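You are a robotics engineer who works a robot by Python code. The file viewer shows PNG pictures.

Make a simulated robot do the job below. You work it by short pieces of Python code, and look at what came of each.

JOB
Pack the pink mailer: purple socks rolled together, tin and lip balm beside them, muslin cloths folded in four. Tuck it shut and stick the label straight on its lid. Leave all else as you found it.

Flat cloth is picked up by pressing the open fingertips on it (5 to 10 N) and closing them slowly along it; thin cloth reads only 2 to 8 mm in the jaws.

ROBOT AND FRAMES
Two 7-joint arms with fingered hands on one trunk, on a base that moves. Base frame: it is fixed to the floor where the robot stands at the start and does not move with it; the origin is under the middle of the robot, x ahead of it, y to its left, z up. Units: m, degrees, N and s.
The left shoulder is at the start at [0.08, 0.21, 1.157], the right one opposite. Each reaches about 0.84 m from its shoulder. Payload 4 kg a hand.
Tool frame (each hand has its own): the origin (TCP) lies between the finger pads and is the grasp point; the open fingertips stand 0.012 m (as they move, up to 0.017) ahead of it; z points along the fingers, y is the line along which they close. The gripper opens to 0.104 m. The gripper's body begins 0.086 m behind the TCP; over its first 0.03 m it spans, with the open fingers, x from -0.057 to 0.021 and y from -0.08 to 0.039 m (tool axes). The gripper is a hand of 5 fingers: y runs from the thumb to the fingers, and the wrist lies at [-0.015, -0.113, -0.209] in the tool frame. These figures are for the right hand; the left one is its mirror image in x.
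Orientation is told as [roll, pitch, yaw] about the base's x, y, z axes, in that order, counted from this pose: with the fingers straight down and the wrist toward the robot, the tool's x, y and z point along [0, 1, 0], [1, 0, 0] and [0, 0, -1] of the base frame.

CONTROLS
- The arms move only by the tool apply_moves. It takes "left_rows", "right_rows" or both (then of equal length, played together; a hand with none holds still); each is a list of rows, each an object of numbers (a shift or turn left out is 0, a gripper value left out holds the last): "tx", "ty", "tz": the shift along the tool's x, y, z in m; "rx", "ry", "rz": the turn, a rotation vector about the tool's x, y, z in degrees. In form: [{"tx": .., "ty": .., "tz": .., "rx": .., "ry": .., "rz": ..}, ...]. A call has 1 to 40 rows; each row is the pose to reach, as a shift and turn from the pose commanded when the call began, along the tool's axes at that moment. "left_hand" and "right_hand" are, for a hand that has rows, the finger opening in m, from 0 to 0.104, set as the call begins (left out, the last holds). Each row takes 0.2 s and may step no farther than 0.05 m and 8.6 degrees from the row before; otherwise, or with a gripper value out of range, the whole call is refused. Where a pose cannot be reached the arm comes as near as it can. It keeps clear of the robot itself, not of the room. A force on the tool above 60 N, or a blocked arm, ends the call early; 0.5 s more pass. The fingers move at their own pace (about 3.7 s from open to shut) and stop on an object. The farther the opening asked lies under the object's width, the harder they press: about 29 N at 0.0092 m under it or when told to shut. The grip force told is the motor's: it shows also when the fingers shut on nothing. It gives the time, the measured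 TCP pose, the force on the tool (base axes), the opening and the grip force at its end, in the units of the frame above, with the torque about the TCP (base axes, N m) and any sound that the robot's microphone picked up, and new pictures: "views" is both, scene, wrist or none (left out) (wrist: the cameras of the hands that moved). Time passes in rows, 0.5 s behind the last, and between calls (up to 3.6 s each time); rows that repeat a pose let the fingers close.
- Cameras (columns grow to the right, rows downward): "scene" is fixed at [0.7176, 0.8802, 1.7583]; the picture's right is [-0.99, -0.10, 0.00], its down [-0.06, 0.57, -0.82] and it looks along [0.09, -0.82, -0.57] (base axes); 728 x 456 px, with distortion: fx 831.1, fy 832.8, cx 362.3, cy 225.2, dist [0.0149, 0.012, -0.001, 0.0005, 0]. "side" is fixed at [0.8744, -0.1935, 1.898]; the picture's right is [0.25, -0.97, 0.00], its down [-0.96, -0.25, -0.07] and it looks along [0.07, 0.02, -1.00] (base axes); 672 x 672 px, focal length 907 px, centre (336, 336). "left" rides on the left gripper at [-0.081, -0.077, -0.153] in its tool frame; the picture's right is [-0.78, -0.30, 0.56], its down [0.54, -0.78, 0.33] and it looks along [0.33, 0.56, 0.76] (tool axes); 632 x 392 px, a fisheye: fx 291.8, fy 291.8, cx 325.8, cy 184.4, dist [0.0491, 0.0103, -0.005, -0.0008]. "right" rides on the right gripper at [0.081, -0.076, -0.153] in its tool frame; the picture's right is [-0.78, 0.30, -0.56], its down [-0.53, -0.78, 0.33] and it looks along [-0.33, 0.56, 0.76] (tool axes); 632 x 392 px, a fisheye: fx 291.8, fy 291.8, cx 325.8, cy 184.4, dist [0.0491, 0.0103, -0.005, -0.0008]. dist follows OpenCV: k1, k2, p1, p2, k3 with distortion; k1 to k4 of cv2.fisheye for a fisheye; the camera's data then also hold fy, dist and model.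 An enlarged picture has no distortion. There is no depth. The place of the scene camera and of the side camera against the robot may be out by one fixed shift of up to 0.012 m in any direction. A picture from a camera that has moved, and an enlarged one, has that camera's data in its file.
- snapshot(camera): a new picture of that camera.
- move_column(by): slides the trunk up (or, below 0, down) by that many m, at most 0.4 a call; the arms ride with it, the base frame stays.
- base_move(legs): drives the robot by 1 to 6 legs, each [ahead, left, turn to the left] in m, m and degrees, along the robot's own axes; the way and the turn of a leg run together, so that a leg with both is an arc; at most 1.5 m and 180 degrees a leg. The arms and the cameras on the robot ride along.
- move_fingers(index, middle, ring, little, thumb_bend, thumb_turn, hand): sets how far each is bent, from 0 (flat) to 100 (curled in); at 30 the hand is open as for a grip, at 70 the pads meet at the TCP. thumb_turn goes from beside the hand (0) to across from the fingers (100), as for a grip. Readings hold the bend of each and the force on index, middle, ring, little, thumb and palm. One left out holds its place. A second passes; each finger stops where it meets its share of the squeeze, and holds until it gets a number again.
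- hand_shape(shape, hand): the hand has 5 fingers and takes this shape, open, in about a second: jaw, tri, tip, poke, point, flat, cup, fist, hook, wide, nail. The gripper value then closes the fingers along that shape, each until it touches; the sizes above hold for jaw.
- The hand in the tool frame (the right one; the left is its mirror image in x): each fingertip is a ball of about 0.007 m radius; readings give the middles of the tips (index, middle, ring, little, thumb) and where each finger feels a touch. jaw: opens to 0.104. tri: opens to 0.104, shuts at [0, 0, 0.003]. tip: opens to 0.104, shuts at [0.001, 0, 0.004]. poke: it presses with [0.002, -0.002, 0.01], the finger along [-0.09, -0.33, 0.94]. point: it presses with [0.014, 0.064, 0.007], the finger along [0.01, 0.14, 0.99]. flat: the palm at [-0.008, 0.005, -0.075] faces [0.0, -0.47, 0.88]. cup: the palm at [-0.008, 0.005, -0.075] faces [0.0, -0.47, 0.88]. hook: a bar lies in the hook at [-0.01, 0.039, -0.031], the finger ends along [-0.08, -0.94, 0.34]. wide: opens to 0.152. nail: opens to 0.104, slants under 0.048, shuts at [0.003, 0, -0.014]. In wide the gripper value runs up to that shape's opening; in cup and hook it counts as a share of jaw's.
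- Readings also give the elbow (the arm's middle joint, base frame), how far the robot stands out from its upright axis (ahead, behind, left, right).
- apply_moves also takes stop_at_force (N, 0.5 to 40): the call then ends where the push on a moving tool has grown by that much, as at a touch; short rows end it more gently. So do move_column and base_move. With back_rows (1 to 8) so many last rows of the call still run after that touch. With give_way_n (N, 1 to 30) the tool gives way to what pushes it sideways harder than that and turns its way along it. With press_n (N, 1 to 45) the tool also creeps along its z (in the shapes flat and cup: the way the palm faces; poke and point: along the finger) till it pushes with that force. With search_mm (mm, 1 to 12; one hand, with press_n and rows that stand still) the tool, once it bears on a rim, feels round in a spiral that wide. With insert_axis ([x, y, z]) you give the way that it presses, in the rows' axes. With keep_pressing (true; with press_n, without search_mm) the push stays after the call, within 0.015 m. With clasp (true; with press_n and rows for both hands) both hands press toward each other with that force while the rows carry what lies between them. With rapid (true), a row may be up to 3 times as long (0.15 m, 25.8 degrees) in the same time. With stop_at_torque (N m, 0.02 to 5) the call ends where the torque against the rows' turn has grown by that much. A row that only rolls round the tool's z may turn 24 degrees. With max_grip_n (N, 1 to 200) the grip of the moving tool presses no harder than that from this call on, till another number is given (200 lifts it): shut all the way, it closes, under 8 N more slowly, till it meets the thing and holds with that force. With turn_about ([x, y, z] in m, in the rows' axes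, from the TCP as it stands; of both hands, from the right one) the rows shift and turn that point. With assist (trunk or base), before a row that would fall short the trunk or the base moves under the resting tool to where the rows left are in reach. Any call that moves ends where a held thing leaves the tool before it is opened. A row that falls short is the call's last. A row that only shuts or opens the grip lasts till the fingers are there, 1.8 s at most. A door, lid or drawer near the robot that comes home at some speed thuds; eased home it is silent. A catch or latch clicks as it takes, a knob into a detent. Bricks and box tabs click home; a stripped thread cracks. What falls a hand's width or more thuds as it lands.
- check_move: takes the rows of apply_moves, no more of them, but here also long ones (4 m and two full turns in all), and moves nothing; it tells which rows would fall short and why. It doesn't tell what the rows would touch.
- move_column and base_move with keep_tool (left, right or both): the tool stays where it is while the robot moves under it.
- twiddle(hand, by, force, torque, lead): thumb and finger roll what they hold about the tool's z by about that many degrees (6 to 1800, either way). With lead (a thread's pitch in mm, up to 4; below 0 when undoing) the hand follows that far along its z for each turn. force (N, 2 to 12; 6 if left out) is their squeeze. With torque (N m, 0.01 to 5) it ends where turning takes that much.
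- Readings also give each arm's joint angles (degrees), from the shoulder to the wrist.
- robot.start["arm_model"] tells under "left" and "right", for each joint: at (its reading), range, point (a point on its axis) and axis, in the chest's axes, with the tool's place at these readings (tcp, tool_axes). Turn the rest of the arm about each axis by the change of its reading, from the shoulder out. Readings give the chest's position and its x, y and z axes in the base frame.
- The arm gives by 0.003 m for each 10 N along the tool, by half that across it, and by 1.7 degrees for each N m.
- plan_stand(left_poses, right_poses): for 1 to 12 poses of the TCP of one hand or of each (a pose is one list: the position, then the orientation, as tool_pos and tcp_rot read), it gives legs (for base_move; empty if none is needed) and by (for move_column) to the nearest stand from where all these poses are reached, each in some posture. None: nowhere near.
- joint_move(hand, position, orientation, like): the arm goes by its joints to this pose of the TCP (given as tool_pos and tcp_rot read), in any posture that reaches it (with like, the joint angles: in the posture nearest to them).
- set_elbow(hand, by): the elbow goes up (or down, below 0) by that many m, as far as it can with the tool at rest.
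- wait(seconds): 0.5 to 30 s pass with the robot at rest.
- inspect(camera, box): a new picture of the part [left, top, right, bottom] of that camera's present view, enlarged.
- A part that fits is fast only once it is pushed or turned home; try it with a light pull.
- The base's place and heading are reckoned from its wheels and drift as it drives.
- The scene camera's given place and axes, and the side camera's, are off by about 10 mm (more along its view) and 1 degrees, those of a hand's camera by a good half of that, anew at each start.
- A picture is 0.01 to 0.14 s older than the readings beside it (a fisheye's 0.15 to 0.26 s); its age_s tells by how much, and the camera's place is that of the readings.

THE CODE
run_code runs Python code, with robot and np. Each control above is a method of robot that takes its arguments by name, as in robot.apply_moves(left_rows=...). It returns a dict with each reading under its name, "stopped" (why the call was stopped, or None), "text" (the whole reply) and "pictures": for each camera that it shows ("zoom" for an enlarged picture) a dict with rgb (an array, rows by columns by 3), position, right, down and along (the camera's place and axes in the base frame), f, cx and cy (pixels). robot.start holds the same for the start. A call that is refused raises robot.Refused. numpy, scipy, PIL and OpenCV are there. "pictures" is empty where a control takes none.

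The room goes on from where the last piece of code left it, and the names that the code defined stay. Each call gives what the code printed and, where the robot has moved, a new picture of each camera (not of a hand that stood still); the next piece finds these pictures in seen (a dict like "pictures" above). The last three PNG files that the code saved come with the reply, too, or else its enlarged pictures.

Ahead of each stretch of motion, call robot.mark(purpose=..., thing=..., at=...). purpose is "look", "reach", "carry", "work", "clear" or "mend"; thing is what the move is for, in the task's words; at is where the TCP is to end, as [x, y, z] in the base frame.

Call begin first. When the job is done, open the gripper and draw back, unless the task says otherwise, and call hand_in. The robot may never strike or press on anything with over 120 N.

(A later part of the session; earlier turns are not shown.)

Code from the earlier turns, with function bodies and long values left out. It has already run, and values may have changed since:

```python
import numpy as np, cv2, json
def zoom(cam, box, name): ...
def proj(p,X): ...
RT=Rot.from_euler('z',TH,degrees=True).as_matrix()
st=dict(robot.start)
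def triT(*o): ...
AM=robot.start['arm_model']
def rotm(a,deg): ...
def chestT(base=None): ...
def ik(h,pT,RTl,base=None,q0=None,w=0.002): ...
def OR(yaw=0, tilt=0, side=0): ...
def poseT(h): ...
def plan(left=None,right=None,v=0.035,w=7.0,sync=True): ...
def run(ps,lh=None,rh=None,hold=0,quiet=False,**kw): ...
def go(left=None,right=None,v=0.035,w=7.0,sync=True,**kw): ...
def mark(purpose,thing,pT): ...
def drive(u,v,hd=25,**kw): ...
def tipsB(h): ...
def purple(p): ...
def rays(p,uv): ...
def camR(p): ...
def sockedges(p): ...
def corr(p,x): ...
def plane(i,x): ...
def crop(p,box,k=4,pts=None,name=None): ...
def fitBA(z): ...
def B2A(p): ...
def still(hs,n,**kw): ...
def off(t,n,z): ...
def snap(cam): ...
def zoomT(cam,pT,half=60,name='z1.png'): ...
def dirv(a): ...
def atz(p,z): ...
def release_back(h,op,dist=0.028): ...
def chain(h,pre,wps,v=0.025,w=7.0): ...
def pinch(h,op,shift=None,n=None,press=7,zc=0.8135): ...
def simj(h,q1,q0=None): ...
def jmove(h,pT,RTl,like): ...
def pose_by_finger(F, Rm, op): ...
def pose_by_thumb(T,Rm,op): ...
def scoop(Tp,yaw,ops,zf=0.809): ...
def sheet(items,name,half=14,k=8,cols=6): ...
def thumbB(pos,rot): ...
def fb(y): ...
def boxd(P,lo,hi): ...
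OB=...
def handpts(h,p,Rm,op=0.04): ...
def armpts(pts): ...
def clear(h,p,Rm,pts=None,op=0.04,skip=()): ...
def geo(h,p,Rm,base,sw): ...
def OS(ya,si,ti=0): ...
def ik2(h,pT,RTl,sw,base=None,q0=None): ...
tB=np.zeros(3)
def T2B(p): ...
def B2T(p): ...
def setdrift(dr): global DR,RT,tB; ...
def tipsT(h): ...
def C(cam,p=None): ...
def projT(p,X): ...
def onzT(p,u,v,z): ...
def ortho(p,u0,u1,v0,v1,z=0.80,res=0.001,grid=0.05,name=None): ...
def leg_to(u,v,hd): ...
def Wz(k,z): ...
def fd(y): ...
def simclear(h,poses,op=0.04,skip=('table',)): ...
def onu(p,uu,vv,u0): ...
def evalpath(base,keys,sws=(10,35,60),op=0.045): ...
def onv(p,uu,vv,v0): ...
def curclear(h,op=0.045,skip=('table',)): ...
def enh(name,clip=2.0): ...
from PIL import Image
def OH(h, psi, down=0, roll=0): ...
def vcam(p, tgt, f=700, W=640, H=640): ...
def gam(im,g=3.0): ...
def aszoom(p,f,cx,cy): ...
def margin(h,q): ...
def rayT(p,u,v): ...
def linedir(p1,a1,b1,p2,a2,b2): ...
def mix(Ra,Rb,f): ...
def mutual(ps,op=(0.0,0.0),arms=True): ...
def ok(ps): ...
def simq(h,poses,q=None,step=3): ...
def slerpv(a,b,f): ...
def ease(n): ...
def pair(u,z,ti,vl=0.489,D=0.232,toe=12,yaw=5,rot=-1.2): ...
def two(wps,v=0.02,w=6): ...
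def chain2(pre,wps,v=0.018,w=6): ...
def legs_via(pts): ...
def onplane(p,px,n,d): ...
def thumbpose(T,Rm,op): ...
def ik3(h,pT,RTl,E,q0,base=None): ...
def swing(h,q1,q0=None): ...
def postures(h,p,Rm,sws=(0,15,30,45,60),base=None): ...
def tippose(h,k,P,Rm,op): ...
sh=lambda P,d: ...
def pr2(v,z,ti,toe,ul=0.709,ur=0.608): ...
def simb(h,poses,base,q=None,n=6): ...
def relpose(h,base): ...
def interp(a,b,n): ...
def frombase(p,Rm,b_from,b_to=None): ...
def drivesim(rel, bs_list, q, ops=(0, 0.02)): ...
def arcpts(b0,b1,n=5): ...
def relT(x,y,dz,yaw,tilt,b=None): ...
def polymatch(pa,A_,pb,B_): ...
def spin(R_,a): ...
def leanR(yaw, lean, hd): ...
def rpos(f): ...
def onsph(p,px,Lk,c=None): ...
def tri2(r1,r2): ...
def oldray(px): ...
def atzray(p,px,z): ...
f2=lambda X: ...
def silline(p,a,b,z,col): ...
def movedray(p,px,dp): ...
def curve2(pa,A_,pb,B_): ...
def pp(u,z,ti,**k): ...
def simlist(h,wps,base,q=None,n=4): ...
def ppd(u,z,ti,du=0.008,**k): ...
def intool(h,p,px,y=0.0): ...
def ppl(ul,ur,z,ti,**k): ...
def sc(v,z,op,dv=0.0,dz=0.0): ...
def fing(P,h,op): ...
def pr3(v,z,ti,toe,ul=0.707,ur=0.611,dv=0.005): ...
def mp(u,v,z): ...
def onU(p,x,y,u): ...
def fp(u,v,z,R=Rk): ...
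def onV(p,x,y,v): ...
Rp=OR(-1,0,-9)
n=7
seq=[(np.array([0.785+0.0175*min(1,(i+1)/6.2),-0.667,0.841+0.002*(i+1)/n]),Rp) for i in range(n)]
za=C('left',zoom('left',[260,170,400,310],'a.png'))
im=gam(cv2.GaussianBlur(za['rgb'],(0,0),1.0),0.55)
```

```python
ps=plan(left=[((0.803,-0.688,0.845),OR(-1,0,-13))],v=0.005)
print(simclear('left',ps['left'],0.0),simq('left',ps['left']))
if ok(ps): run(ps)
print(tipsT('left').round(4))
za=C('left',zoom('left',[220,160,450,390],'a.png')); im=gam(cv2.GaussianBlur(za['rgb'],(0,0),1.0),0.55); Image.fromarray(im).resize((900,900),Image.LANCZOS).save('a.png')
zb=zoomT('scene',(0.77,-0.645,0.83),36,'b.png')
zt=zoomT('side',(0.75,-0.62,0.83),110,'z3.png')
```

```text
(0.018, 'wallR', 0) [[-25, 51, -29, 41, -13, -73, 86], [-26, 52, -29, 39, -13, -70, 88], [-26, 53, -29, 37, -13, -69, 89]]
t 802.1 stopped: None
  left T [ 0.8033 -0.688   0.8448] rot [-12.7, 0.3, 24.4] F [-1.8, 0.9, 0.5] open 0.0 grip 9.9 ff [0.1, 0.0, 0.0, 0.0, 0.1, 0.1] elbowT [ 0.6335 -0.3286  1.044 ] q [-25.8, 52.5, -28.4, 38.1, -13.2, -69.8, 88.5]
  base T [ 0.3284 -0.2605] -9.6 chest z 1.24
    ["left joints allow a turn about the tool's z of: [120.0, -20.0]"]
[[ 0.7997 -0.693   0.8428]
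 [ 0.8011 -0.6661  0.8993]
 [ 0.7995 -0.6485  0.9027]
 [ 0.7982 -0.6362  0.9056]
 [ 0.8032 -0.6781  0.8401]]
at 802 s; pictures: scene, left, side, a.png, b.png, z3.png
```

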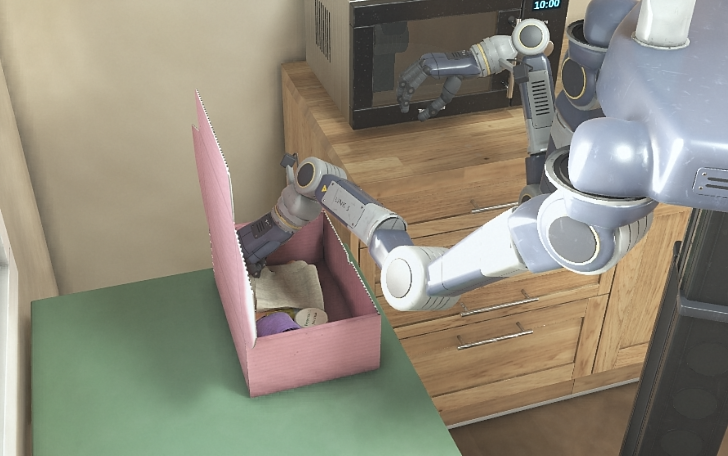

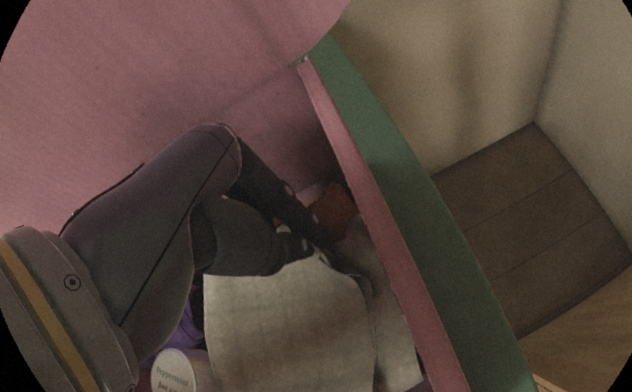

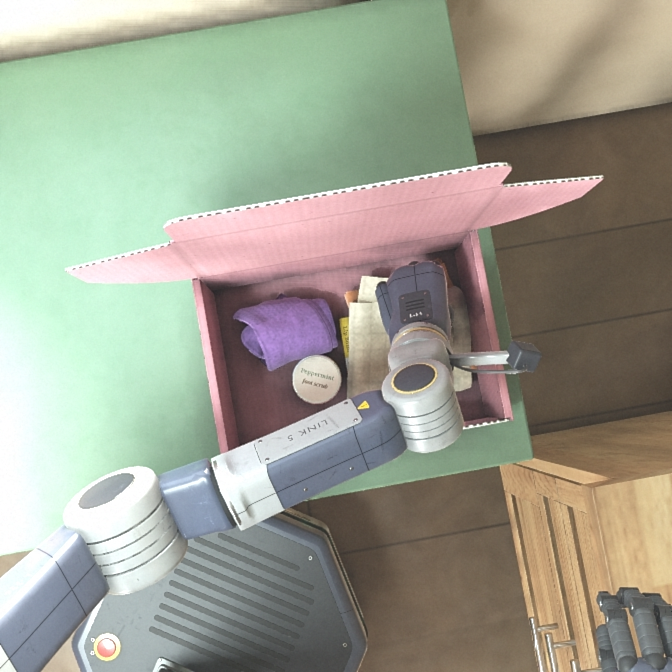

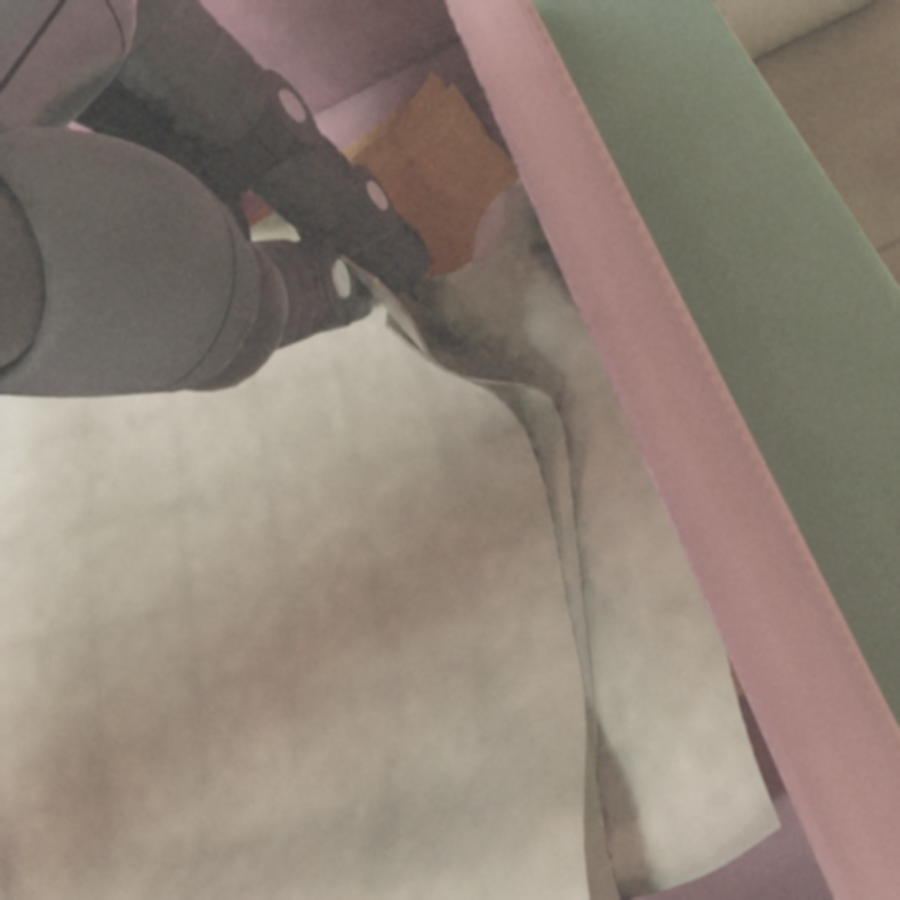

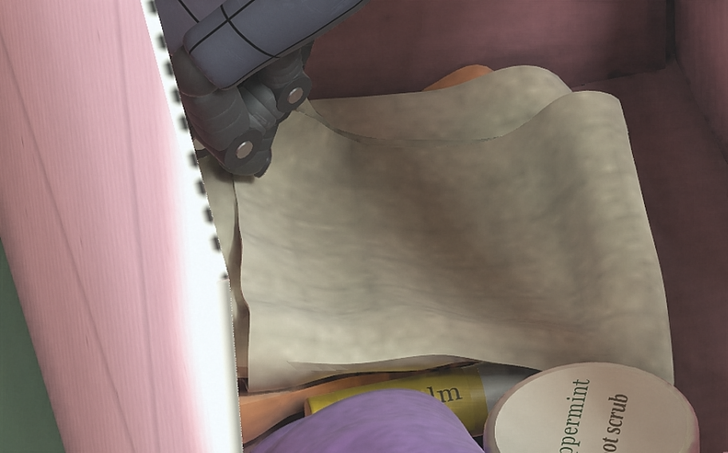

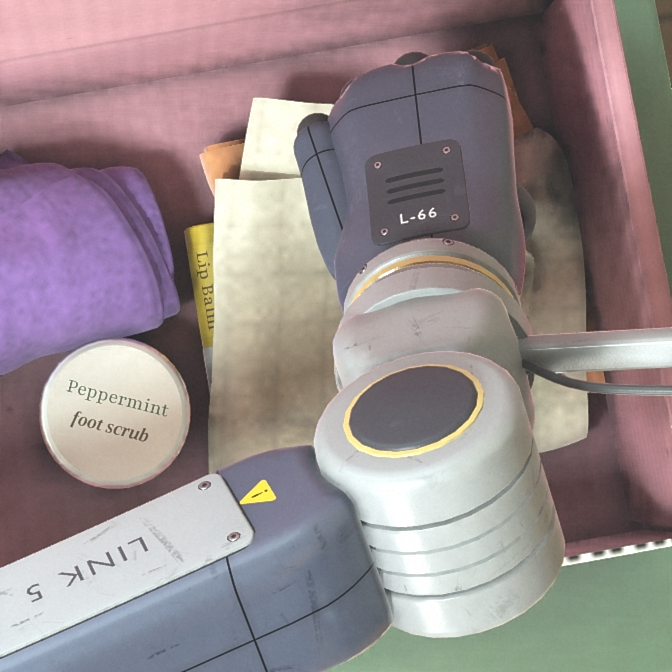

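```python
s=632/900
print('top edge'); curve2(za,[(px[0]*s,px[1]*s) for px in [(430,352),(550,397),(575,500),(590,700),(606,860)]],zb,[(305,98),(330,125),(370,140),(420,143),(470,140),(510,130),(550,105),(575,92)])
print('bottom front corner',triT((za,779*s,827*s),(zt,588,437)))
print([onzT(zt,*px,0.815).round(3).tolist() for px in [(533,128),(560,160),(580,215),(585,300)]])
for vv_,sd in [(-0.703,-16),(-0.706,-18)]:
    print(clear('left',np.array([0.803,vv_,0.843]),OR(-1,0,sd),None,0.0,('table',)))
```

```text
top edge
(301.9555555555555, 247.1822222222222) [[0.777, -0.691, 0.846]]
(386.22222222222223, 278.78222222222223) [[0.767, -0.706, 0.824]]
(403.77777777777777, 351.1111111111111) [[0.749, -0.701, 0.816]]
(414.3111111111111, 491.55555555555554) [[0.718, -0.691, 0.82]]
(425.5466666666666, 603.911111111111) [[0.699, -0.687, 0.831]]
bottom front corner (array([ 0.693 , -0.7107,  0.8119]), [0.0003, 0.0003])
[[0.817, -0.713, 0.815], [0.802, -0.721, 0.815], [0.779, -0.725, 0.815], [0.746, -0.72, 0.815]]
(0.003, 'wallR', 0)
(-0.0, 'wallR', 0)
at 802 s; pictures: none, as the robot has not moved
```

```python
ps=plan(left=[((0.806,-0.695,0.841),OR(-1,0,-14))],v=0.004)
if ok(ps): run(ps,quiet=True)
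mark('clear','beige muslin cloth',(0.76,-0.62,0.97))
p0,R_=poseT('left')
pre=[(p0+np.array([-0.002*(i+1),0,0.0005*i]),R_) for i in range(6)]
seq=chain('left',pre,[((0.788,-0.688,0.875),OR(-2,0,-12)),((0.765,-0.64,0.94),OR(-8,2,-6))],v=0.014,w=4)
print(len(seq),simq('left',seq),simclear('left',seq,0.04))
if ok({'left':seq}): run({'left':seq},lh=0.04)
za=C('left',zoom('left',[280,160,480,360],'a.png')); im=gam(cv2.GaussianBlur(za['rgb'],(0,0),1.0),0.55); Image.fromarray(im).resize((900,900),Image.LANCZOS).save('a.png')
zb=zoomT('scene',(0.77,-0.645,0.83),36,'b.png')
zt=zoomT('side',(0.75,-0.62,0.83),110,'z3.png')
```

```text
16 [[-27, 54, -28, 34, -14, -67, 90], [-27, 53, -29, 36, -14, -68, 91], [-27, 53, -29, 39, -13, -71, 89], [-25, 52, -29, 48, -13, -79, 83], [-23, 50, -30, 59, -13, -87, 78], [-22, 49, -31, 66, -13, -93, 73], [-22, 49, -31, 66, -13, -93, 73]] (0.01, 'lid', 5)
t 807.0 stopped: None
  left T [ 0.7648 -0.6394  0.9407] rot [-6.0, -2.2, 16.9] F [-0.6, 0.0, 0.2] open 0.0399 grip 0.0 ff [0.1, 0.0, 0.1, 0.0, 0.0, 0.0] elbowT [ 0.6432 -0.3055  1.029 ] q [-20.9, 48.5, -32.3, 67.2, -12.1, -93.2, 73.2]
  base T [ 0.3284 -0.2605] -9.6 chest z 1.2399
    ["left joints allow a turn about the tool's z of: [160.0, -60.0]"]
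at 807 s; pictures: scene, left, side, a.png, b.png, z3.png
```

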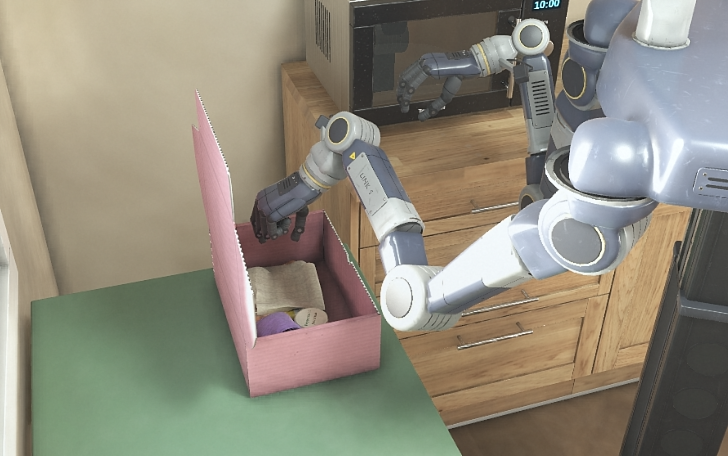

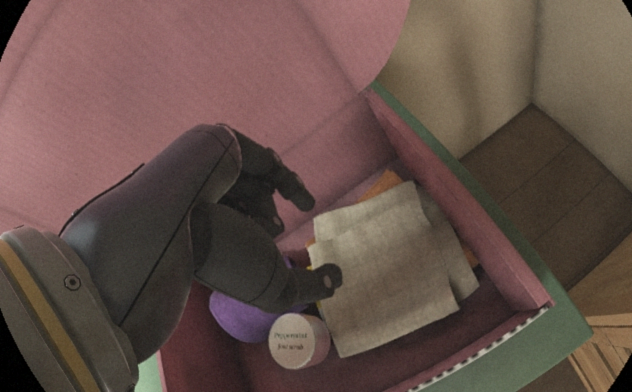

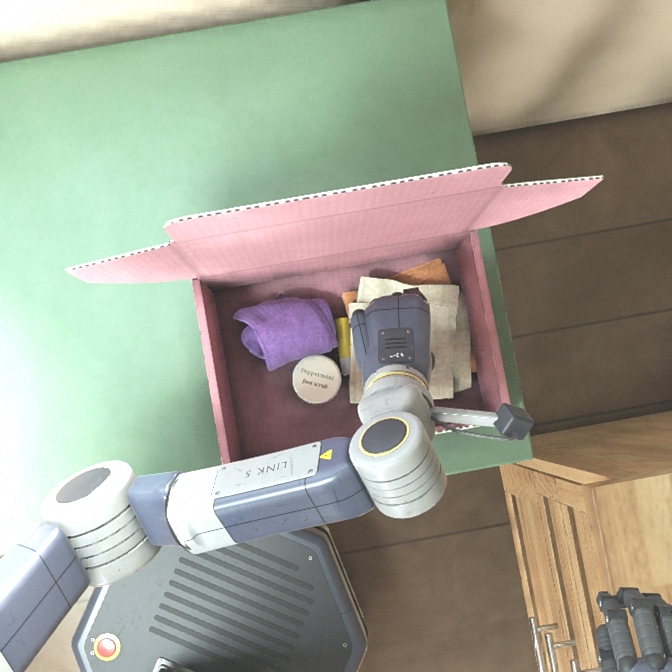

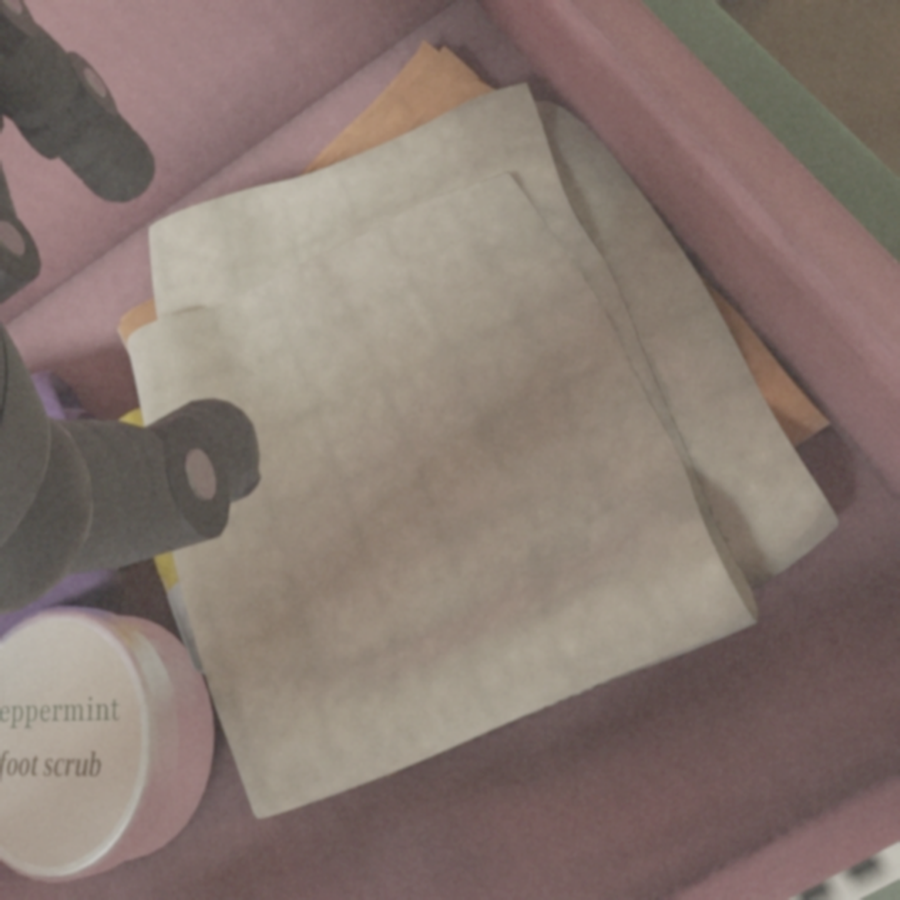

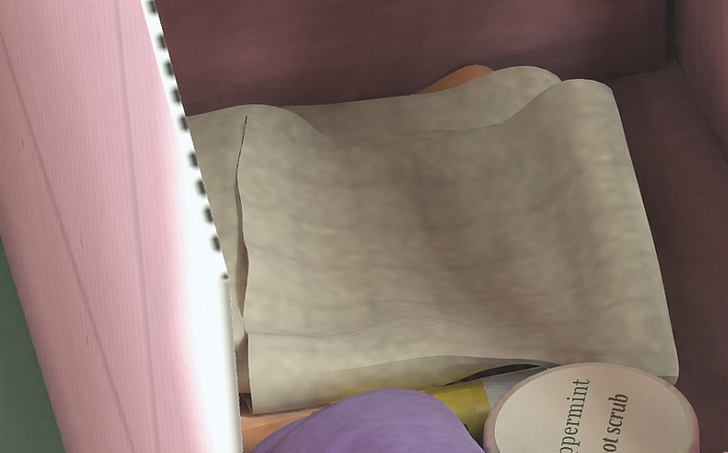

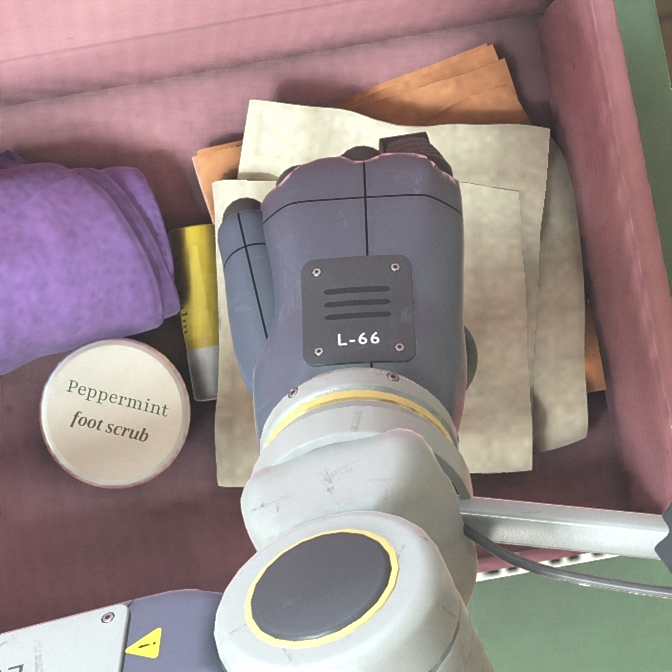

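```python
pr=snap('right'); psd=snap('side'); psc=snap('scene'); pl=snap('left')
zr=C('right',zoom('right',[40,0,340,300],'a.png'))
zs1=C('side',zoom('side',[440,140,620,320],'b.png'))
zs2=C('side',zoom('side',[50,170,230,350],'c.png'))
```

```text
at 807 s; pictures: a.png, b.png, c.png
```

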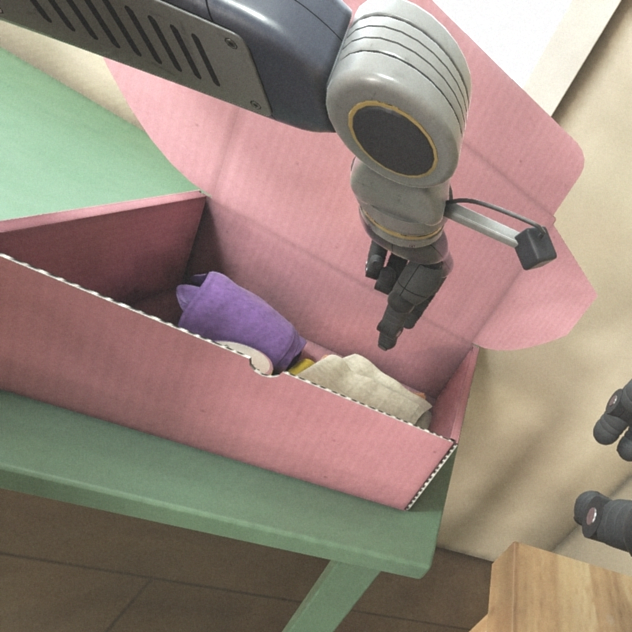

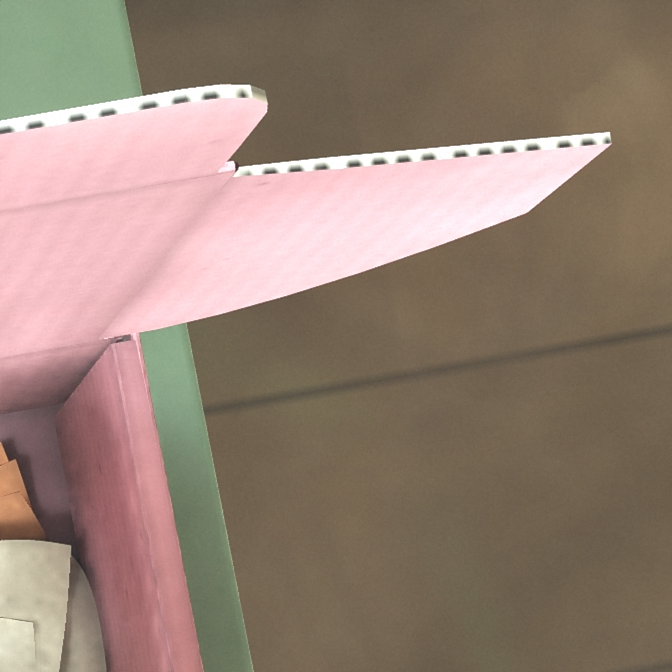

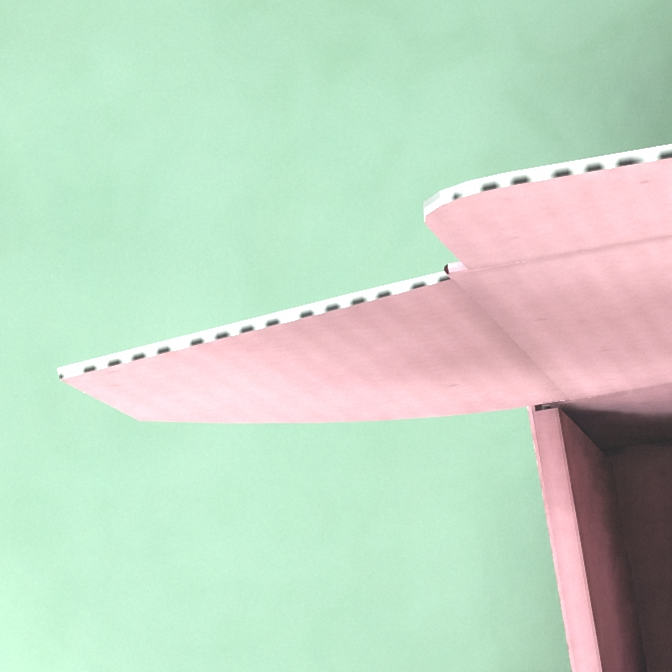

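```python
P={}
for nm,a,b in [('wingR tip',(zr,598,297),(zs1,611,145)),('wingR kink',(zr,568,333),(zs1,530,212)),('lid top R',(zr,556,222),(zs1,235,177)),('hinge R',(zr,474,344),(zs1,108,338)),('tuck R',(zr,584,160),(zs1,267,105)),('hinge L',(zr,207,196),(zs2,566,401))]:
    X,e=triT(a,b); P[nm]=X; print(nm,X.round(4),e)
# hinge frame
HL_=np.array([0.8674,-0.4188,0.921]); HR_=np.array([0.8607,-0.7354,0.921])
ev=(HL_-HR_)/np.linalg.norm(HL_-HR_); eu=np.array([ev[1],-ev[0],0]); print(ev,eu)
def lidortho(p,off=-0.003,res=0.0008):
    vs=np.arange(0.30,-0.30,-res); zs=np.arange(1.22,0.88,-res); Z,V=np.meshgrid(zs,vs,indexing='ij')
    c=(HL_+HR_)/2+eu*off
    X=np.stack([c[0]+V.ravel()*ev[0],c[1]+V.ravel()*ev[1],Z.ravel()],1)@RT.T+tB
    q=proj(p,X).astype(np.float32)
    im=cv2.remap(np.ascontiguousarray(p['rgb']),q[:,0].reshape(Z.shape),q[:,1].reshape(Z.shape),cv2.INTER_CUBIC); ov=im.copy()
    for g in np.arange(0.88,1.22,0.02):
        y=int(round((1.22-g)/res)); cv2.line(ov,(0,y),(im.shape[1],y),(255,255,0),1); cv2.putText(im,f'{g:.2f}',(0,y-2),0,0.35,(0,0,200),1)
    for g in np.arange(-0.28,0.30,0.04):
        x=int(round((0.30-g)/res)); cv2.line(ov,(x,0),(x,im.shape[0]),(255,255,0),1); cv2.putText(im,f'{g:.2f}',(x+2,12),0,0.35,(0,0,200),1)
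    return cv2.addWeighted(ov,0.2,im,0.8,0)
Image.fromarray(np.vstack([lidortho(zr),lidortho(psd)])).resize((1125,1275),Image.LANCZOS).save('a.png')
for nm,px in [('wingL tip',(62,378)),('wingL kink',(138,420)),('lid top L',(450,277)),('tuck L',(425,215))]:
    o,d=rayT(zs2,*px); k={'wingL tip':'wingR tip','wingL kink':'wingR kink','lid top L':'lid top R','tuck L':'tuck R'}[nm]; print(nm,onzT(zs2,*px,P[k][2]).round(4))
```

```text
wingR tip [ 0.8596 -0.8296  1.0816] [0.0035, 0.0035]
wingR kink [ 0.8592 -0.8281  1.0123] [0.0029, 0.0029]
lid top R [ 0.8612 -0.7264  1.1247] [0.0029, 0.0029]
hinge R [ 0.8625 -0.7281  0.9197] [0.0026, 0.0026]
tuck R [ 0.8604 -0.7158  1.1995] [0.0003, 0.0003]
hinge L [ 0.8674 -0.4294  0.919 ] [0.0002, 0.0002]
[0.0212 0.9998 0.    ] [ 0.9998 -0.0212  0.    ]
wingL tip [ 0.8694 -0.3285  1.0816]
wingL kink [ 0.8684 -0.3283  1.0123]
lid top L [ 0.8671 -0.4315  1.1247]
tuck L [ 0.8655 -0.4392  1.1995]
at 807 s; pictures: a.png
```

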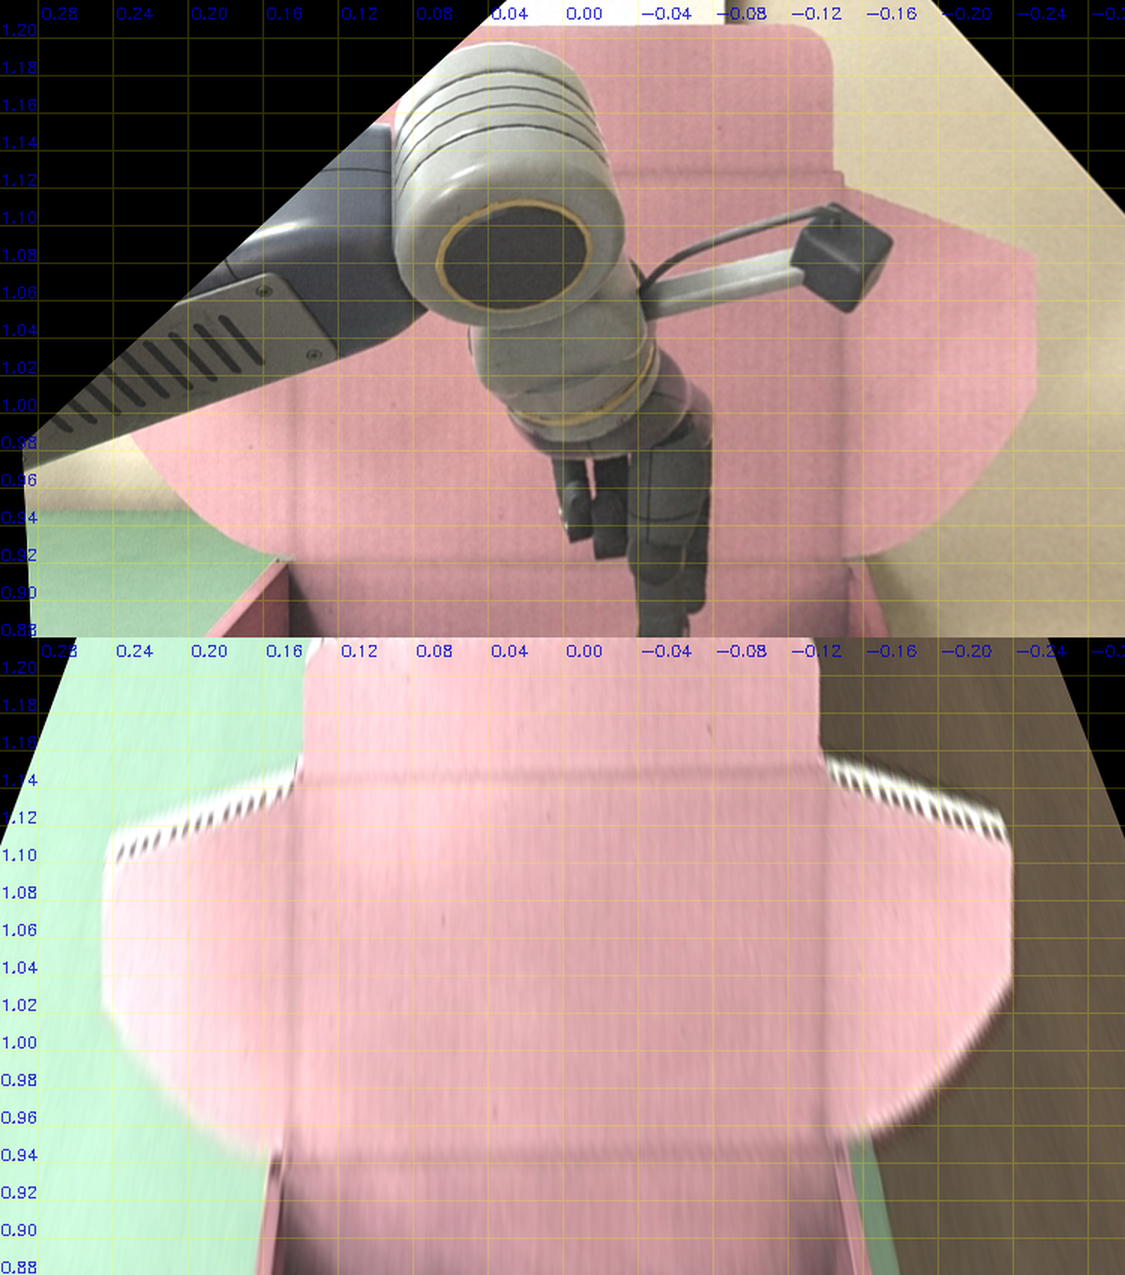

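```python
print(AM['left']['range'],AM['right']['range'])
MB=dict(c=np.array([0.866,-0.5785,0.921]),yaw=-1.15)
WS=[(0,0),(0.004,0.02),(0.016,0.04),(0.032,0.06),(0.058,0.083),(0.088,0.103),(0.162,0.103),(0.20,0)]
HW=0.146; LL=0.207; FLN=0.078
def lidax(th):
    Rz=rotm([0,0,1],MB['yaw']); t=np.radians(th)
    es=Rz@np.array([-np.cos(t),0,np.sin(t)]); en=Rz@np.array([-np.sin(t),0,-np.cos(t)]); ew=Rz@np.array([0,1.,0]); return es,en,ew
def wingax(h,th,ph):
    es,en,ew=lidax(th); sg=1 if h=='left' else -1; f=np.radians(ph)
    ed=sg*ew*np.cos(f)+en*np.sin(f); eo=sg*ew*np.sin(f)-en*np.cos(f); return MB['c']+sg*ew*HW,es,ed,eo
def wingpt(h,th,ph,s,d):
    o,es,ed,eo=wingax(h,th,ph); return o+es*s+ed*d
def wingR(h,th,ph,be):
    o,es,ed,eo=wingax(h,th,ph); b=np.radians(be); z=-(np.cos(b)*ed+np.sin(b)*es); return np.stack([np.cross(eo,z),eo,z],1)
def flapax(th,pt):
    es,en,ew=lidax(th); f=np.radians(pt); return MB['c']+es*LL, es*np.cos(f)+en*np.sin(f), es*np.sin(f)-en*np.cos(f), ew
def plates(th,pl_,pr_,pt):
    es,en,ew=lidax(th); out={'lid':(MB['c'],es,ew,np.array([(0,-HW),(LL,-HW),(LL,HW),(0,HW)]))}
    for h,ph in(('left',pl_),('right',pr_)):
        o,a,b,_=wingax(h,th,ph); out['wing'+h[0]]=(o,a,b,np.array(WS))
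    o,ef,eo,ew=flapax(th,pt); out['flap']=(o,ef,ew,np.array([(0,-0.141),(FLN,-0.141),(FLN,0.141),(0,0.141)])); return out
def plated(X,o,a,b,poly):
    q=np.stack([(X-o)@a,(X-o)@b],1); n=(X-o)@np.cross(a,b); pf=poly.astype(np.float32)*1000
    d=np.array([max(0,-cv2.pointPolygonTest(pf,(float(x*1000),float(y*1000)),True))/1000 for x,y in q]); return np.hypot(d,n)-0.002
OB0=dict(OB)
for k in('lid','tuck','wingR','wingR2','wingL','wingL2'): OB.pop(k)
def clear2(h,p,Rm,pts,op,state,tipsok=()):
    X,rr=handpts(h,np.array(p),Rm,op)
    if pts is not None: X2,r2=armpts(pts); X=np.vstack([X,X2]); rr=np.r_[rr,r2]
    ds={k:boxd(X,*b)-rr for k,b in OB.items()}
    for k,v in plates(*state).items():
        ds[k]=plated(X,*v)-rr
        if k in tipsok: ds[k][:5]=1
    k=min(ds,key=lambda k:ds[k].min()); return round(float(ds[k].min()),3),k,int(ds[k].argmin())
```

```text
[[-107.0, 107.0], [-66.0, 124.0], [-147.0, 147.0], [2.0, 147.0], [-164.0, 164.0], [-115.0, 115.0], [-172.0, 172.0]] [[-107.0, 107.0], [-66.0, 124.0], [-147.0, 147.0], [2.0, 147.0], [-164.0, 164.0], [-115.0, 115.0], [-172.0, 172.0]]
at 807 s; pictures: none, as the robot has not moved
```

```python
SP,DP=0.143,0.080
def wseq(h,be,ph0=20,ph1=75,thE=55,share=0.6):
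    out=[]
    R_=wingR(h,90,ph0,be); P_=wingpt(h,90,0,SP,DP)
    out.append((P_-R_[:,2]*0.06,R_,(90,0,0,0),0.05)); out.append((P_,R_,(90,0,0,0),0.05))
    for ph in (20,40,60,80,100):
        out.append((wingpt(h,90,ph,SP,DP),wingR(h,90,ph0+(ph1-ph0)*ph/100,be),(90,ph,ph,0),0.003))
    for th in np.linspace(90,thE,4)[1:]:
        out.append((wingpt(h,th,96,SP,DP),wingR(h,90-share*(90-th),ph1,be),(th,96,96,0),0.003))
    return out
def simw(h,seq,base,q0=None,pre=8):
    a=relpose(h,base); q=np.array(st[h+'_joint angles'] if q0 is None else q0,float)
    if q0 is None:
        for p,Rm in interp(a,seq[0][:2],pre): q=ik(h,p,Rm,base=base,q0=q)[0]
    o=[]
    for p,Rm,state,op in seq:
        q,e,er,pts=ik(h,p,Rm,base=base,q0=q); o.append((q.round(0).astype(int),round(float(e),3),int(margin(h,q)),clear2(h,p,Rm,pts,op,state,('wing'+h[0],)),pts))
    return o
def summ(o): return dict(err=max(x[1] for x in o),marg=min(x[2] for x in o),q6=(int(min(x[0][5] for x in o)),int(max(x[0][5] for x in o))),clr=min(x[3] for x in o),q_first=o[0][0].tolist(),q_last=o[-1][0].tolist())
for base in [(0.26,-0.48,-8,1.30),(0.20,-0.47,-10,1.30),(0.30,-0.48,-10,1.38),(0.22,-0.47,-10,1.22)]:
    for be in (35,50):
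        print(base,be)
        for h in('left','right'):
            print('  ',h,summ(simw(h,wseq(h,be),base)))
```

```text
(0.26, -0.48, -8, 1.3) 35
   left {'err': 0.0, 'marg': 6, 'q6': (-95, -58), 'clr': (0.001, 'wingl', 9), 'q_first': [29, 24, -3, 100, 43, -76, 30], 'q_last': [-18, -7, -30, 95, -85, -79, 166]}
   right {'err': 0.0, 'marg': 9, 'q6': (-79, -37), 'clr': (0.001, 'wingr', 9), 'q_first': [30, 44, -1, 70, 55, -79, 11], 'q_last': [-9, -19, -11, 104, -85, -37, 163]}
(0.26, -0.48, -8, 1.3) 50
   left {'err': 0.0, 'marg': 6, 'q6': (-108, -76), 'clr': (0.001, 'wingl', 9), 'q_first': [25, 33, -7, 102, 28, -86, 34], 'q_last': [-18, -2, -31, 101, -70, -88, 146]}
   right {'err': 0.0, 'marg': 24, 'q6': (-91, -49), 'clr': (0.001, 'wingr', 9), 'q_first': [27, 47, -6, 75, 41, -83, 15], 'q_last': [-4, -14, -17, 111, -60, -49, 127]}
(0.2, -0.47, -10, 1.3) 35
   left {'err': 0.0, 'marg': 7, 'q6': (-88, -57), 'clr': (0.001, 'wingl', 9), 'q_first': [28, 32, -4, 89, 41, -71, 29], 'q_last': [-18, 1, -23, 89, -81, -75, 164]}
   right {'err': 0.0, 'marg': 15, 'q6': (-71, -36), 'clr': (0.001, 'wingr', 9), 'q_first': [24, 55, -1, 49, 55, -71, 5], 'q_last': [-13, -5, -6, 95, -77, -36, 156]}
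(0.2, -0.47, -10, 1.3) 50
   left {'err': 0.0, 'marg': 13, 'q6': (-102, -71), 'clr': (0.001, 'wingl', 9), 'q_first': [24, 40, -7, 90, 27, -80, 34], 'q_last': [-15, 6, -27, 94, -66, -84, 144]}
   right {'err': 0.0, 'marg': 30, 'q6': (-85, -50), 'clr': (0.001, 'wingr', 9), 'q_first': [22, 58, -6, 55, 42, -74, 11], 'q_last': [-6, -1, -15, 100, -53, -50, 124]}
(0.3, -0.48, -10, 1.38) 35
   left {'err': 0.011, 'marg': 2, 'q6': (-76, -36), 'clr': (0.001, 'wingl', 9), 'q_first': [34, 9, -2, 102, 48, -69, 16], 'q_last': [2, -16, -45, 89, -90, -76, 170]}
   right {'err': 0.009, 'marg': 2, 'q6': (-75, -32), 'clr': (0.001, 'wingr', 9), 'q_first': [32, 33, -3, 70, 58, -75, 1], 'q_last': [-11, -22, -11, 97, -90, -37, 170]}
(0.3, -0.48, -10, 1.38) 50
   left {'err': 0.0, 'marg': 9, 'q6': (-102, -61), 'clr': (0.001, 'wingl', 9), 'q_first': [30, 14, -8, 108, 29, -76, 26], 'q_last': [-11, -11, -38, 91, -77, -85, 162]}
   right {'err': 0.0, 'marg': 21, 'q6': (-78, -40), 'clr': (0.001, 'wingr', 9), 'q_first': [29, 35, -7, 79, 43, -77, 8], 'q_last': [-5, -22, -16, 100, -78, -40, 150]}
(0.22, -0.47, -10, 1.22) 35
   left {'err': 0.0, 'marg': 14, 'q6': (-101, -74), 'clr': (0.001, 'wingl', 9), 'q_first': [26, 40, 1, 96, 39, -84, 37], 'q_last': [-19, 2, -26, 104, -78, -81, 149]}
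   right {'err': 0.0, 'marg': 33, 'q6': (-82, -42), 'clr': (-0.004, 'counter', 43), 'q_first': [26, 59, -1, 58, 53, -80, 16], 'q_last': [-7, -6, -13, 111, -60, -42, 133]}
(0.22, -0.47, -10, 1.22) 50
   left {'err': 0.0, 'marg': 2, 'q6': (-113, -85), 'clr': (0.001, 'wingl', 9), 'q_first': [21, 49, -3, 94, 26, -94, 38], 'q_last': [-19, 10, -27, 107, -65, -94, 130]}
   right {'err': 0.0, 'marg': 15, 'q6': (-99, -62), 'clr': (0.001, 'wingr', 9), 'q_first': [23, 64, -6, 61, 41, -84, 18], 'q_last': [0, 2, -23, 115, -45, -62, 110]}
at 807 s; pictures: none, as the robot has not moved
```

```python
def flappose(h,th,pt,w,yaw,tilt,op=0.08,dc=0.055,gap=0.009):
    o,ef,eo,ew=flapax(th,pt); return tippose(h,1,o+ef*dc+eo*gap+ew*w,OR(yaw,tilt),op)
def lidpose(h,th,s_,w,yaw,tilt,op=0.02,gap=0.009):
    es,en,ew=lidax(th); return tippose(h,1,MB['c']+es*s_+ew*w-en*gap,OR(yaw,tilt),op)
def fseq(h='right',w=-0.055,yaw=3,thE=55):
    out=[]
    p,Rm=flappose(h,thE,0,w,yaw,32); out.append((p+[-0.005,0,0.05],Rm,(thE,96,90,0),0.08))
    for pt,ti in((0,32),(30,32),(60,34),(85,38),(110,42)): out.append((*flappose(h,thE,pt,w,yaw,ti),(thE,96,90,pt),0.08))
    for th,ti in((42,50),(30,58),(17,64)): out.append((*flappose(h,th,110,w,yaw,ti),(th,90,90,110),0.08))
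    return out
def lseq(h='left',w=0.07,yaw=-25):
    return [(*lidpose(h,th,0.165,w,yaw,ti),(th,90,90,110 if th>10 else 92),0.02) for th,ti in((55,15),(42,15),(30,15),(17,15),(0,15))]
def simw2(h,seq,base,q0,tips):
    q=np.array(q0,float); o=[]
    for p,Rm,state,op in seq:
        q,e,er,pts=ik(h,p,Rm,base=base,q0=q); o.append((q.round(0).astype(int),round(float(e),3),int(margin(h,q)),clear2(h,p,Rm,pts,op,state,tips),pts))
    return o
for base in [(0.20,-0.45,-12,1.30),(0.20,-0.45,-12,1.25),(0.16,-0.45,-10,1.30),(0.23,-0.45,-12,1.34)]:
    print(base); oo={}
    for h in('left','right'):
        oo[h]=simw(h,wseq(h,45,20,80),base); print('  ',h,summ(oo[h]))
    f=fseq(); a=wseq('right',45,20,80)[-1]; q=oo['right'][-1][0]
    for p,Rm in interp(a[:2],f[0][:2],6): q=ik('right',p,Rm,base=base,q0=q)[0]
    o=simw2('right',f,base,q,('flap',)); print('   flap',summ(o))
    l=lseq(); a=wseq('left',45,20,80)[-1]; q=oo['left'][-1][0]
    for p,Rm in interp(a[:2],l[0][:2],6): q=ik('left',p,Rm,base=base,q0=q)[0]
    o=simw2('left',l,base,q,('lid',)); print('   lid',summ(o),[x[3] for x in o])
```

```text
(0.2, -0.45, -12, 1.3)
   left {'err': 0.0, 'marg': 12, 'q6': (-103, -68), 'clr': (0.002, 'wingl', 9), 'q_first': [25, 36, -6, 92, 29, -77, 35], 'q_last': [-19, 9, -27, 89, -69, -90, 155]}
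   right {'err': 0.0, 'marg': 34, 'q6': (-80, -48), 'clr': (0.002, 'wingr', 9), 'q_first': [22, 60, -4, 47, 48, -72, 6], 'q_last': [-10, 0, -12, 97, -59, -48, 135]}
   flap {'err': 0.0, 'marg': 20, 'q6': (-81, 43), 'clr': (-0.002, 'wallF', 0), 'q_first': [-5, 24, -14, 126, 0, -81, 7], 'q_last': [-6, -15, -9, 73, -2, 43, -1]}
   lid {'err': 0.0, 'marg': 37, 'q6': (-78, -56), 'clr': (-0.004, 'flap', 4), 'q_first': [1, 30, -24, 102, 2, -78, 13], 'q_last': [1, 3, -27, 104, -11, -56, 15]} [(0.002, 'flap', 9), (0.002, 'flap', 4), (-0.001, 'flap', 4), (-0.004, 'flap', 4), (-0.004, 'flap', 4)]
(0.2, -0.45, -12, 1.25)
   left {'err': 0.0, 'marg': 6, 'q6': (-108, -76), 'clr': (0.002, 'wingl', 9), 'q_first': [24, 42, -4, 93, 28, -85, 38], 'q_last': [-18, 12, -28, 96, -68, -94, 146]}
   right {'err': 0.0, 'marg': 26, 'q6': (-88, -54), 'clr': (0.002, 'wingr', 9), 'q_first': [22, 65, -4, 48, 47, -76, 11], 'q_last': [-6, 3, -16, 104, -52, -54, 125]}
   flap {'err': 0.0, 'marg': 17, 'q6': (-92, 34), 'clr': (-0.002, 'wallF', 0), 'q_first': [2, 38, -22, 125, 4, -92, 13], 'q_last': [-9, -19, -7, 86, -1, 34, -2]}
   lid {'err': 0.0, 'marg': 28, 'q6': (-87, -66), 'clr': (-0.004, 'flap', 4), 'q_first': [3, 38, -26, 103, 6, -87, 15], 'q_last': [4, 8, -32, 110, -9, -66, 16]} [(0.002, 'flap', 9), (0.002, 'flap', 4), (-0.001, 'flap', 4), (-0.004, 'flap', 4), (-0.004, 'flap', 4)]
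(0.16, -0.45, -10, 1.3)
   left {'err': 0.0, 'marg': 17, 'q6': (-97, -63), 'clr': (0.002, 'wingl', 9), 'q_first': [22, 42, -7, 80, 30, -72, 34], 'q_last': [-19, 15, -24, 82, -66, -85, 154]}
   right {'err': 0.0, 'marg': 31, 'q6': (-77, -48), 'clr': (0.002, 'wingr', 9), 'q_first': [21, 67, -3, 34, 48, -67, 2], 'q_last': [-10, 6, -10, 91, -58, -48, 135]}
   flap {'err': 0.0, 'marg': 27, 'q6': (-78, 41), 'clr': (-0.002, 'wallF', 0), 'q_first': [2, 29, -19, 119, 1, -78, 9], 'q_last': [-3, -10, -10, 69, -1, 41, -1]}
   lid {'err': 0.0, 'marg': 41, 'q6': (-73, -55), 'clr': (-0.004, 'flap', 4), 'q_first': [4, 38, -29, 91, 7, -73, 14], 'q_last': [7, 12, -34, 96, -6, -55, 16]} [(0.002, 'flap', 9), (0.002, 'flap', 4), (-0.001, 'flap', 4), (-0.004, 'flap', 4), (-0.004, 'flap', 4)]
(0.23, -0.45, -12, 1.34)
   left {'err': 0.0, 'marg': 9, 'q6': (-102, -62), 'clr': (0.002, 'wingl', 9), 'q_first': [27, 26, -7, 97, 30, -74, 32], 'q_last': [-19, 5, -30, 85, -71, -91, 163]}
   right {'err': 0.0, 'marg': 26, 'q6': (-76, -44), 'clr': (0.002, 'wingr', 9), 'q_first': [24, 52, -5, 54, 48, -72, 4], 'q_last': [-11, -7, -11, 95, -68, -44, 146]}
   flap {'err': 0.0, 'marg': 16, 'q6': (-72, 52), 'clr': (-0.002, 'wallF', 0), 'q_first': [-20, 10, 2, 131, -3, -72, 2], 'q_last': [-1, -16, -11, 65, -5, 52, 1]}
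   lid {'err': 0.0, 'marg': 37, 'q6': (-73, -48), 'clr': (-0.004, 'flap', 4), 'q_first': [-4, 20, -19, 105, -3, -73, 12], 'q_last': [-6, -5, -21, 102, -17, -48, 19]} [(0.002, 'flap', 9), (0.002, 'flap', 4), (-0.001, 'flap', 4), (-0.004, 'flap', 4), (-0.004, 'flap', 4)]
at 807 s; pictures: none, as the robot has not moved
```

```python
B2=(0.19,-0.45,-12,1.29); c,A=chestT(); Bn=(c[0],c[1],np.degrees(np.arctan2(A[1,0],A[0,0])),c[2]); print(Bn)
WL=wseq('left',45,20,80); WR=wseq('right',45,20,80); print(WL[0][0],WR[0][0],WL[1][0],WR[1][0])
B2low=B2[:3]+(Bn[3],)
Lsb=(np.array([0.66,-0.33,1.07]),wingR('left',90,45,45))   # at B2, before the trunk rises
Lnow=frombase(*Lsb,B2low,Bn); print(Lnow[0])
p0,R_=poseT('left')
ps=plan(left=[((0.745,-0.60,1.0),mix(R_,Lnow[1],0.3)),Lnow],v=0.028,w=7)
q=np.array(st['left_joint angles']); S0=(90,0,0,0)
for p,Rm in ps['left'][::2]+[ps['left'][-1]]:
    q,e,er,pts=ik('left',p,Rm,q0=q); print(q.round(0),clear2('left',p,Rm,pts,0.04,S0))
qL=q; qR=np.array(st['right_joint angles'])
Bh=Bn[:3]+(1.29,); rel={'left':frombase(*Lnow,Bn,B2),'right':relpose('right',B2)}
for b in arcpts(Bh,B2,5):
    o=[]
    for h,qq,op in(('left',qL,0.104),('right',qR,0.024)):
        p,Rm=frombase(*rel[h],B2,b); q_,e,er,pts=ik(h,p,Rm,base=b,q0=qq); o.append((p.round(2).tolist(),clear2(h,p,Rm,pts,op,S0)))
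    print(np.round(b,2),o)
print({k:v for k,v in st.items() if 'stand' in k})
```

```text
(np.float64(0.3294862067747527), np.float64(-0.2647127520794671), np.float64(-34.7393975409974), np.float64(1.2399))
[ 0.8568 -0.3124  1.1064] [ 0.8462 -0.844   1.1064] [ 0.8705 -0.3525  1.064 ] [ 0.8615 -0.8045  1.064 ]
[ 0.8093 -0.3357  1.07  ]
[-20.  47. -32.  71. -13. -95.  75.] (0.053, 'lid', 6)
[ -19.   43.  -31.   86.  -17. -102.   80.] (0.072, 'lid', 5)
[ -14.   36.  -31.  100.  -20. -104.   80.] (0.064, 'lid', 5)
[  -8.   29.  -29.  112.  -23. -103.   78.] (0.054, 'lid', 5)
[  -2.   22.  -27.  123.  -23. -102.   76.] (0.044, 'wingl', 5)
[  4.  15. -23. 132. -20. -98.  73.] (0.034, 'wingl', 5)
[ 11.  10. -16. 139. -13. -95.  69.] (0.027, 'wingl', 0)
[ 13.   9. -14. 140. -10. -94.  68.] (0.024, 'wingl', 0)
[  0.33  -0.26 -34.74   1.29] [([0.81, -0.34, 1.12], (0.024, 'wingl', 1)), ([0.47, -0.74, 1.14], (0.172, 'micro', 6))]
[  0.3   -0.3  -30.19   1.29] [([0.78, -0.33, 1.12], (0.045, 'wingl', 0)), ([0.48, -0.76, 1.14], (0.151, 'counter', 43))]
[  0.26  -0.33 -25.64   1.29] [([0.75, -0.33, 1.12], (0.071, 'wingl', 0)), ([0.48, -0.78, 1.14], (0.119, 'counter', 43))]
[  0.24  -0.37 -21.1    1.29] [([0.72, -0.33, 1.12], (0.101, 'wingl', 0)), ([0.49, -0.8, 1.14], (0.087, 'counter', 43))]
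[  0.21  -0.41 -16.55   1.29] [([0.69, -0.33, 1.12], (0.131, 'wingl', 0)), ([0.5, -0.82, 1.14], (0.053, 'micro', 44))]
[  0.19  -0.45 -12.     1.29] [([0.66, -0.33, 1.12], (0.162, 'wingl', 0)), ([0.51, -0.84, 1.14], (0.02, 'micro', 44))]
{'stands out': [0.62, 0.27, 0.29, 0.47]}
at 807 s; pictures: none, as the robot has not moved
```

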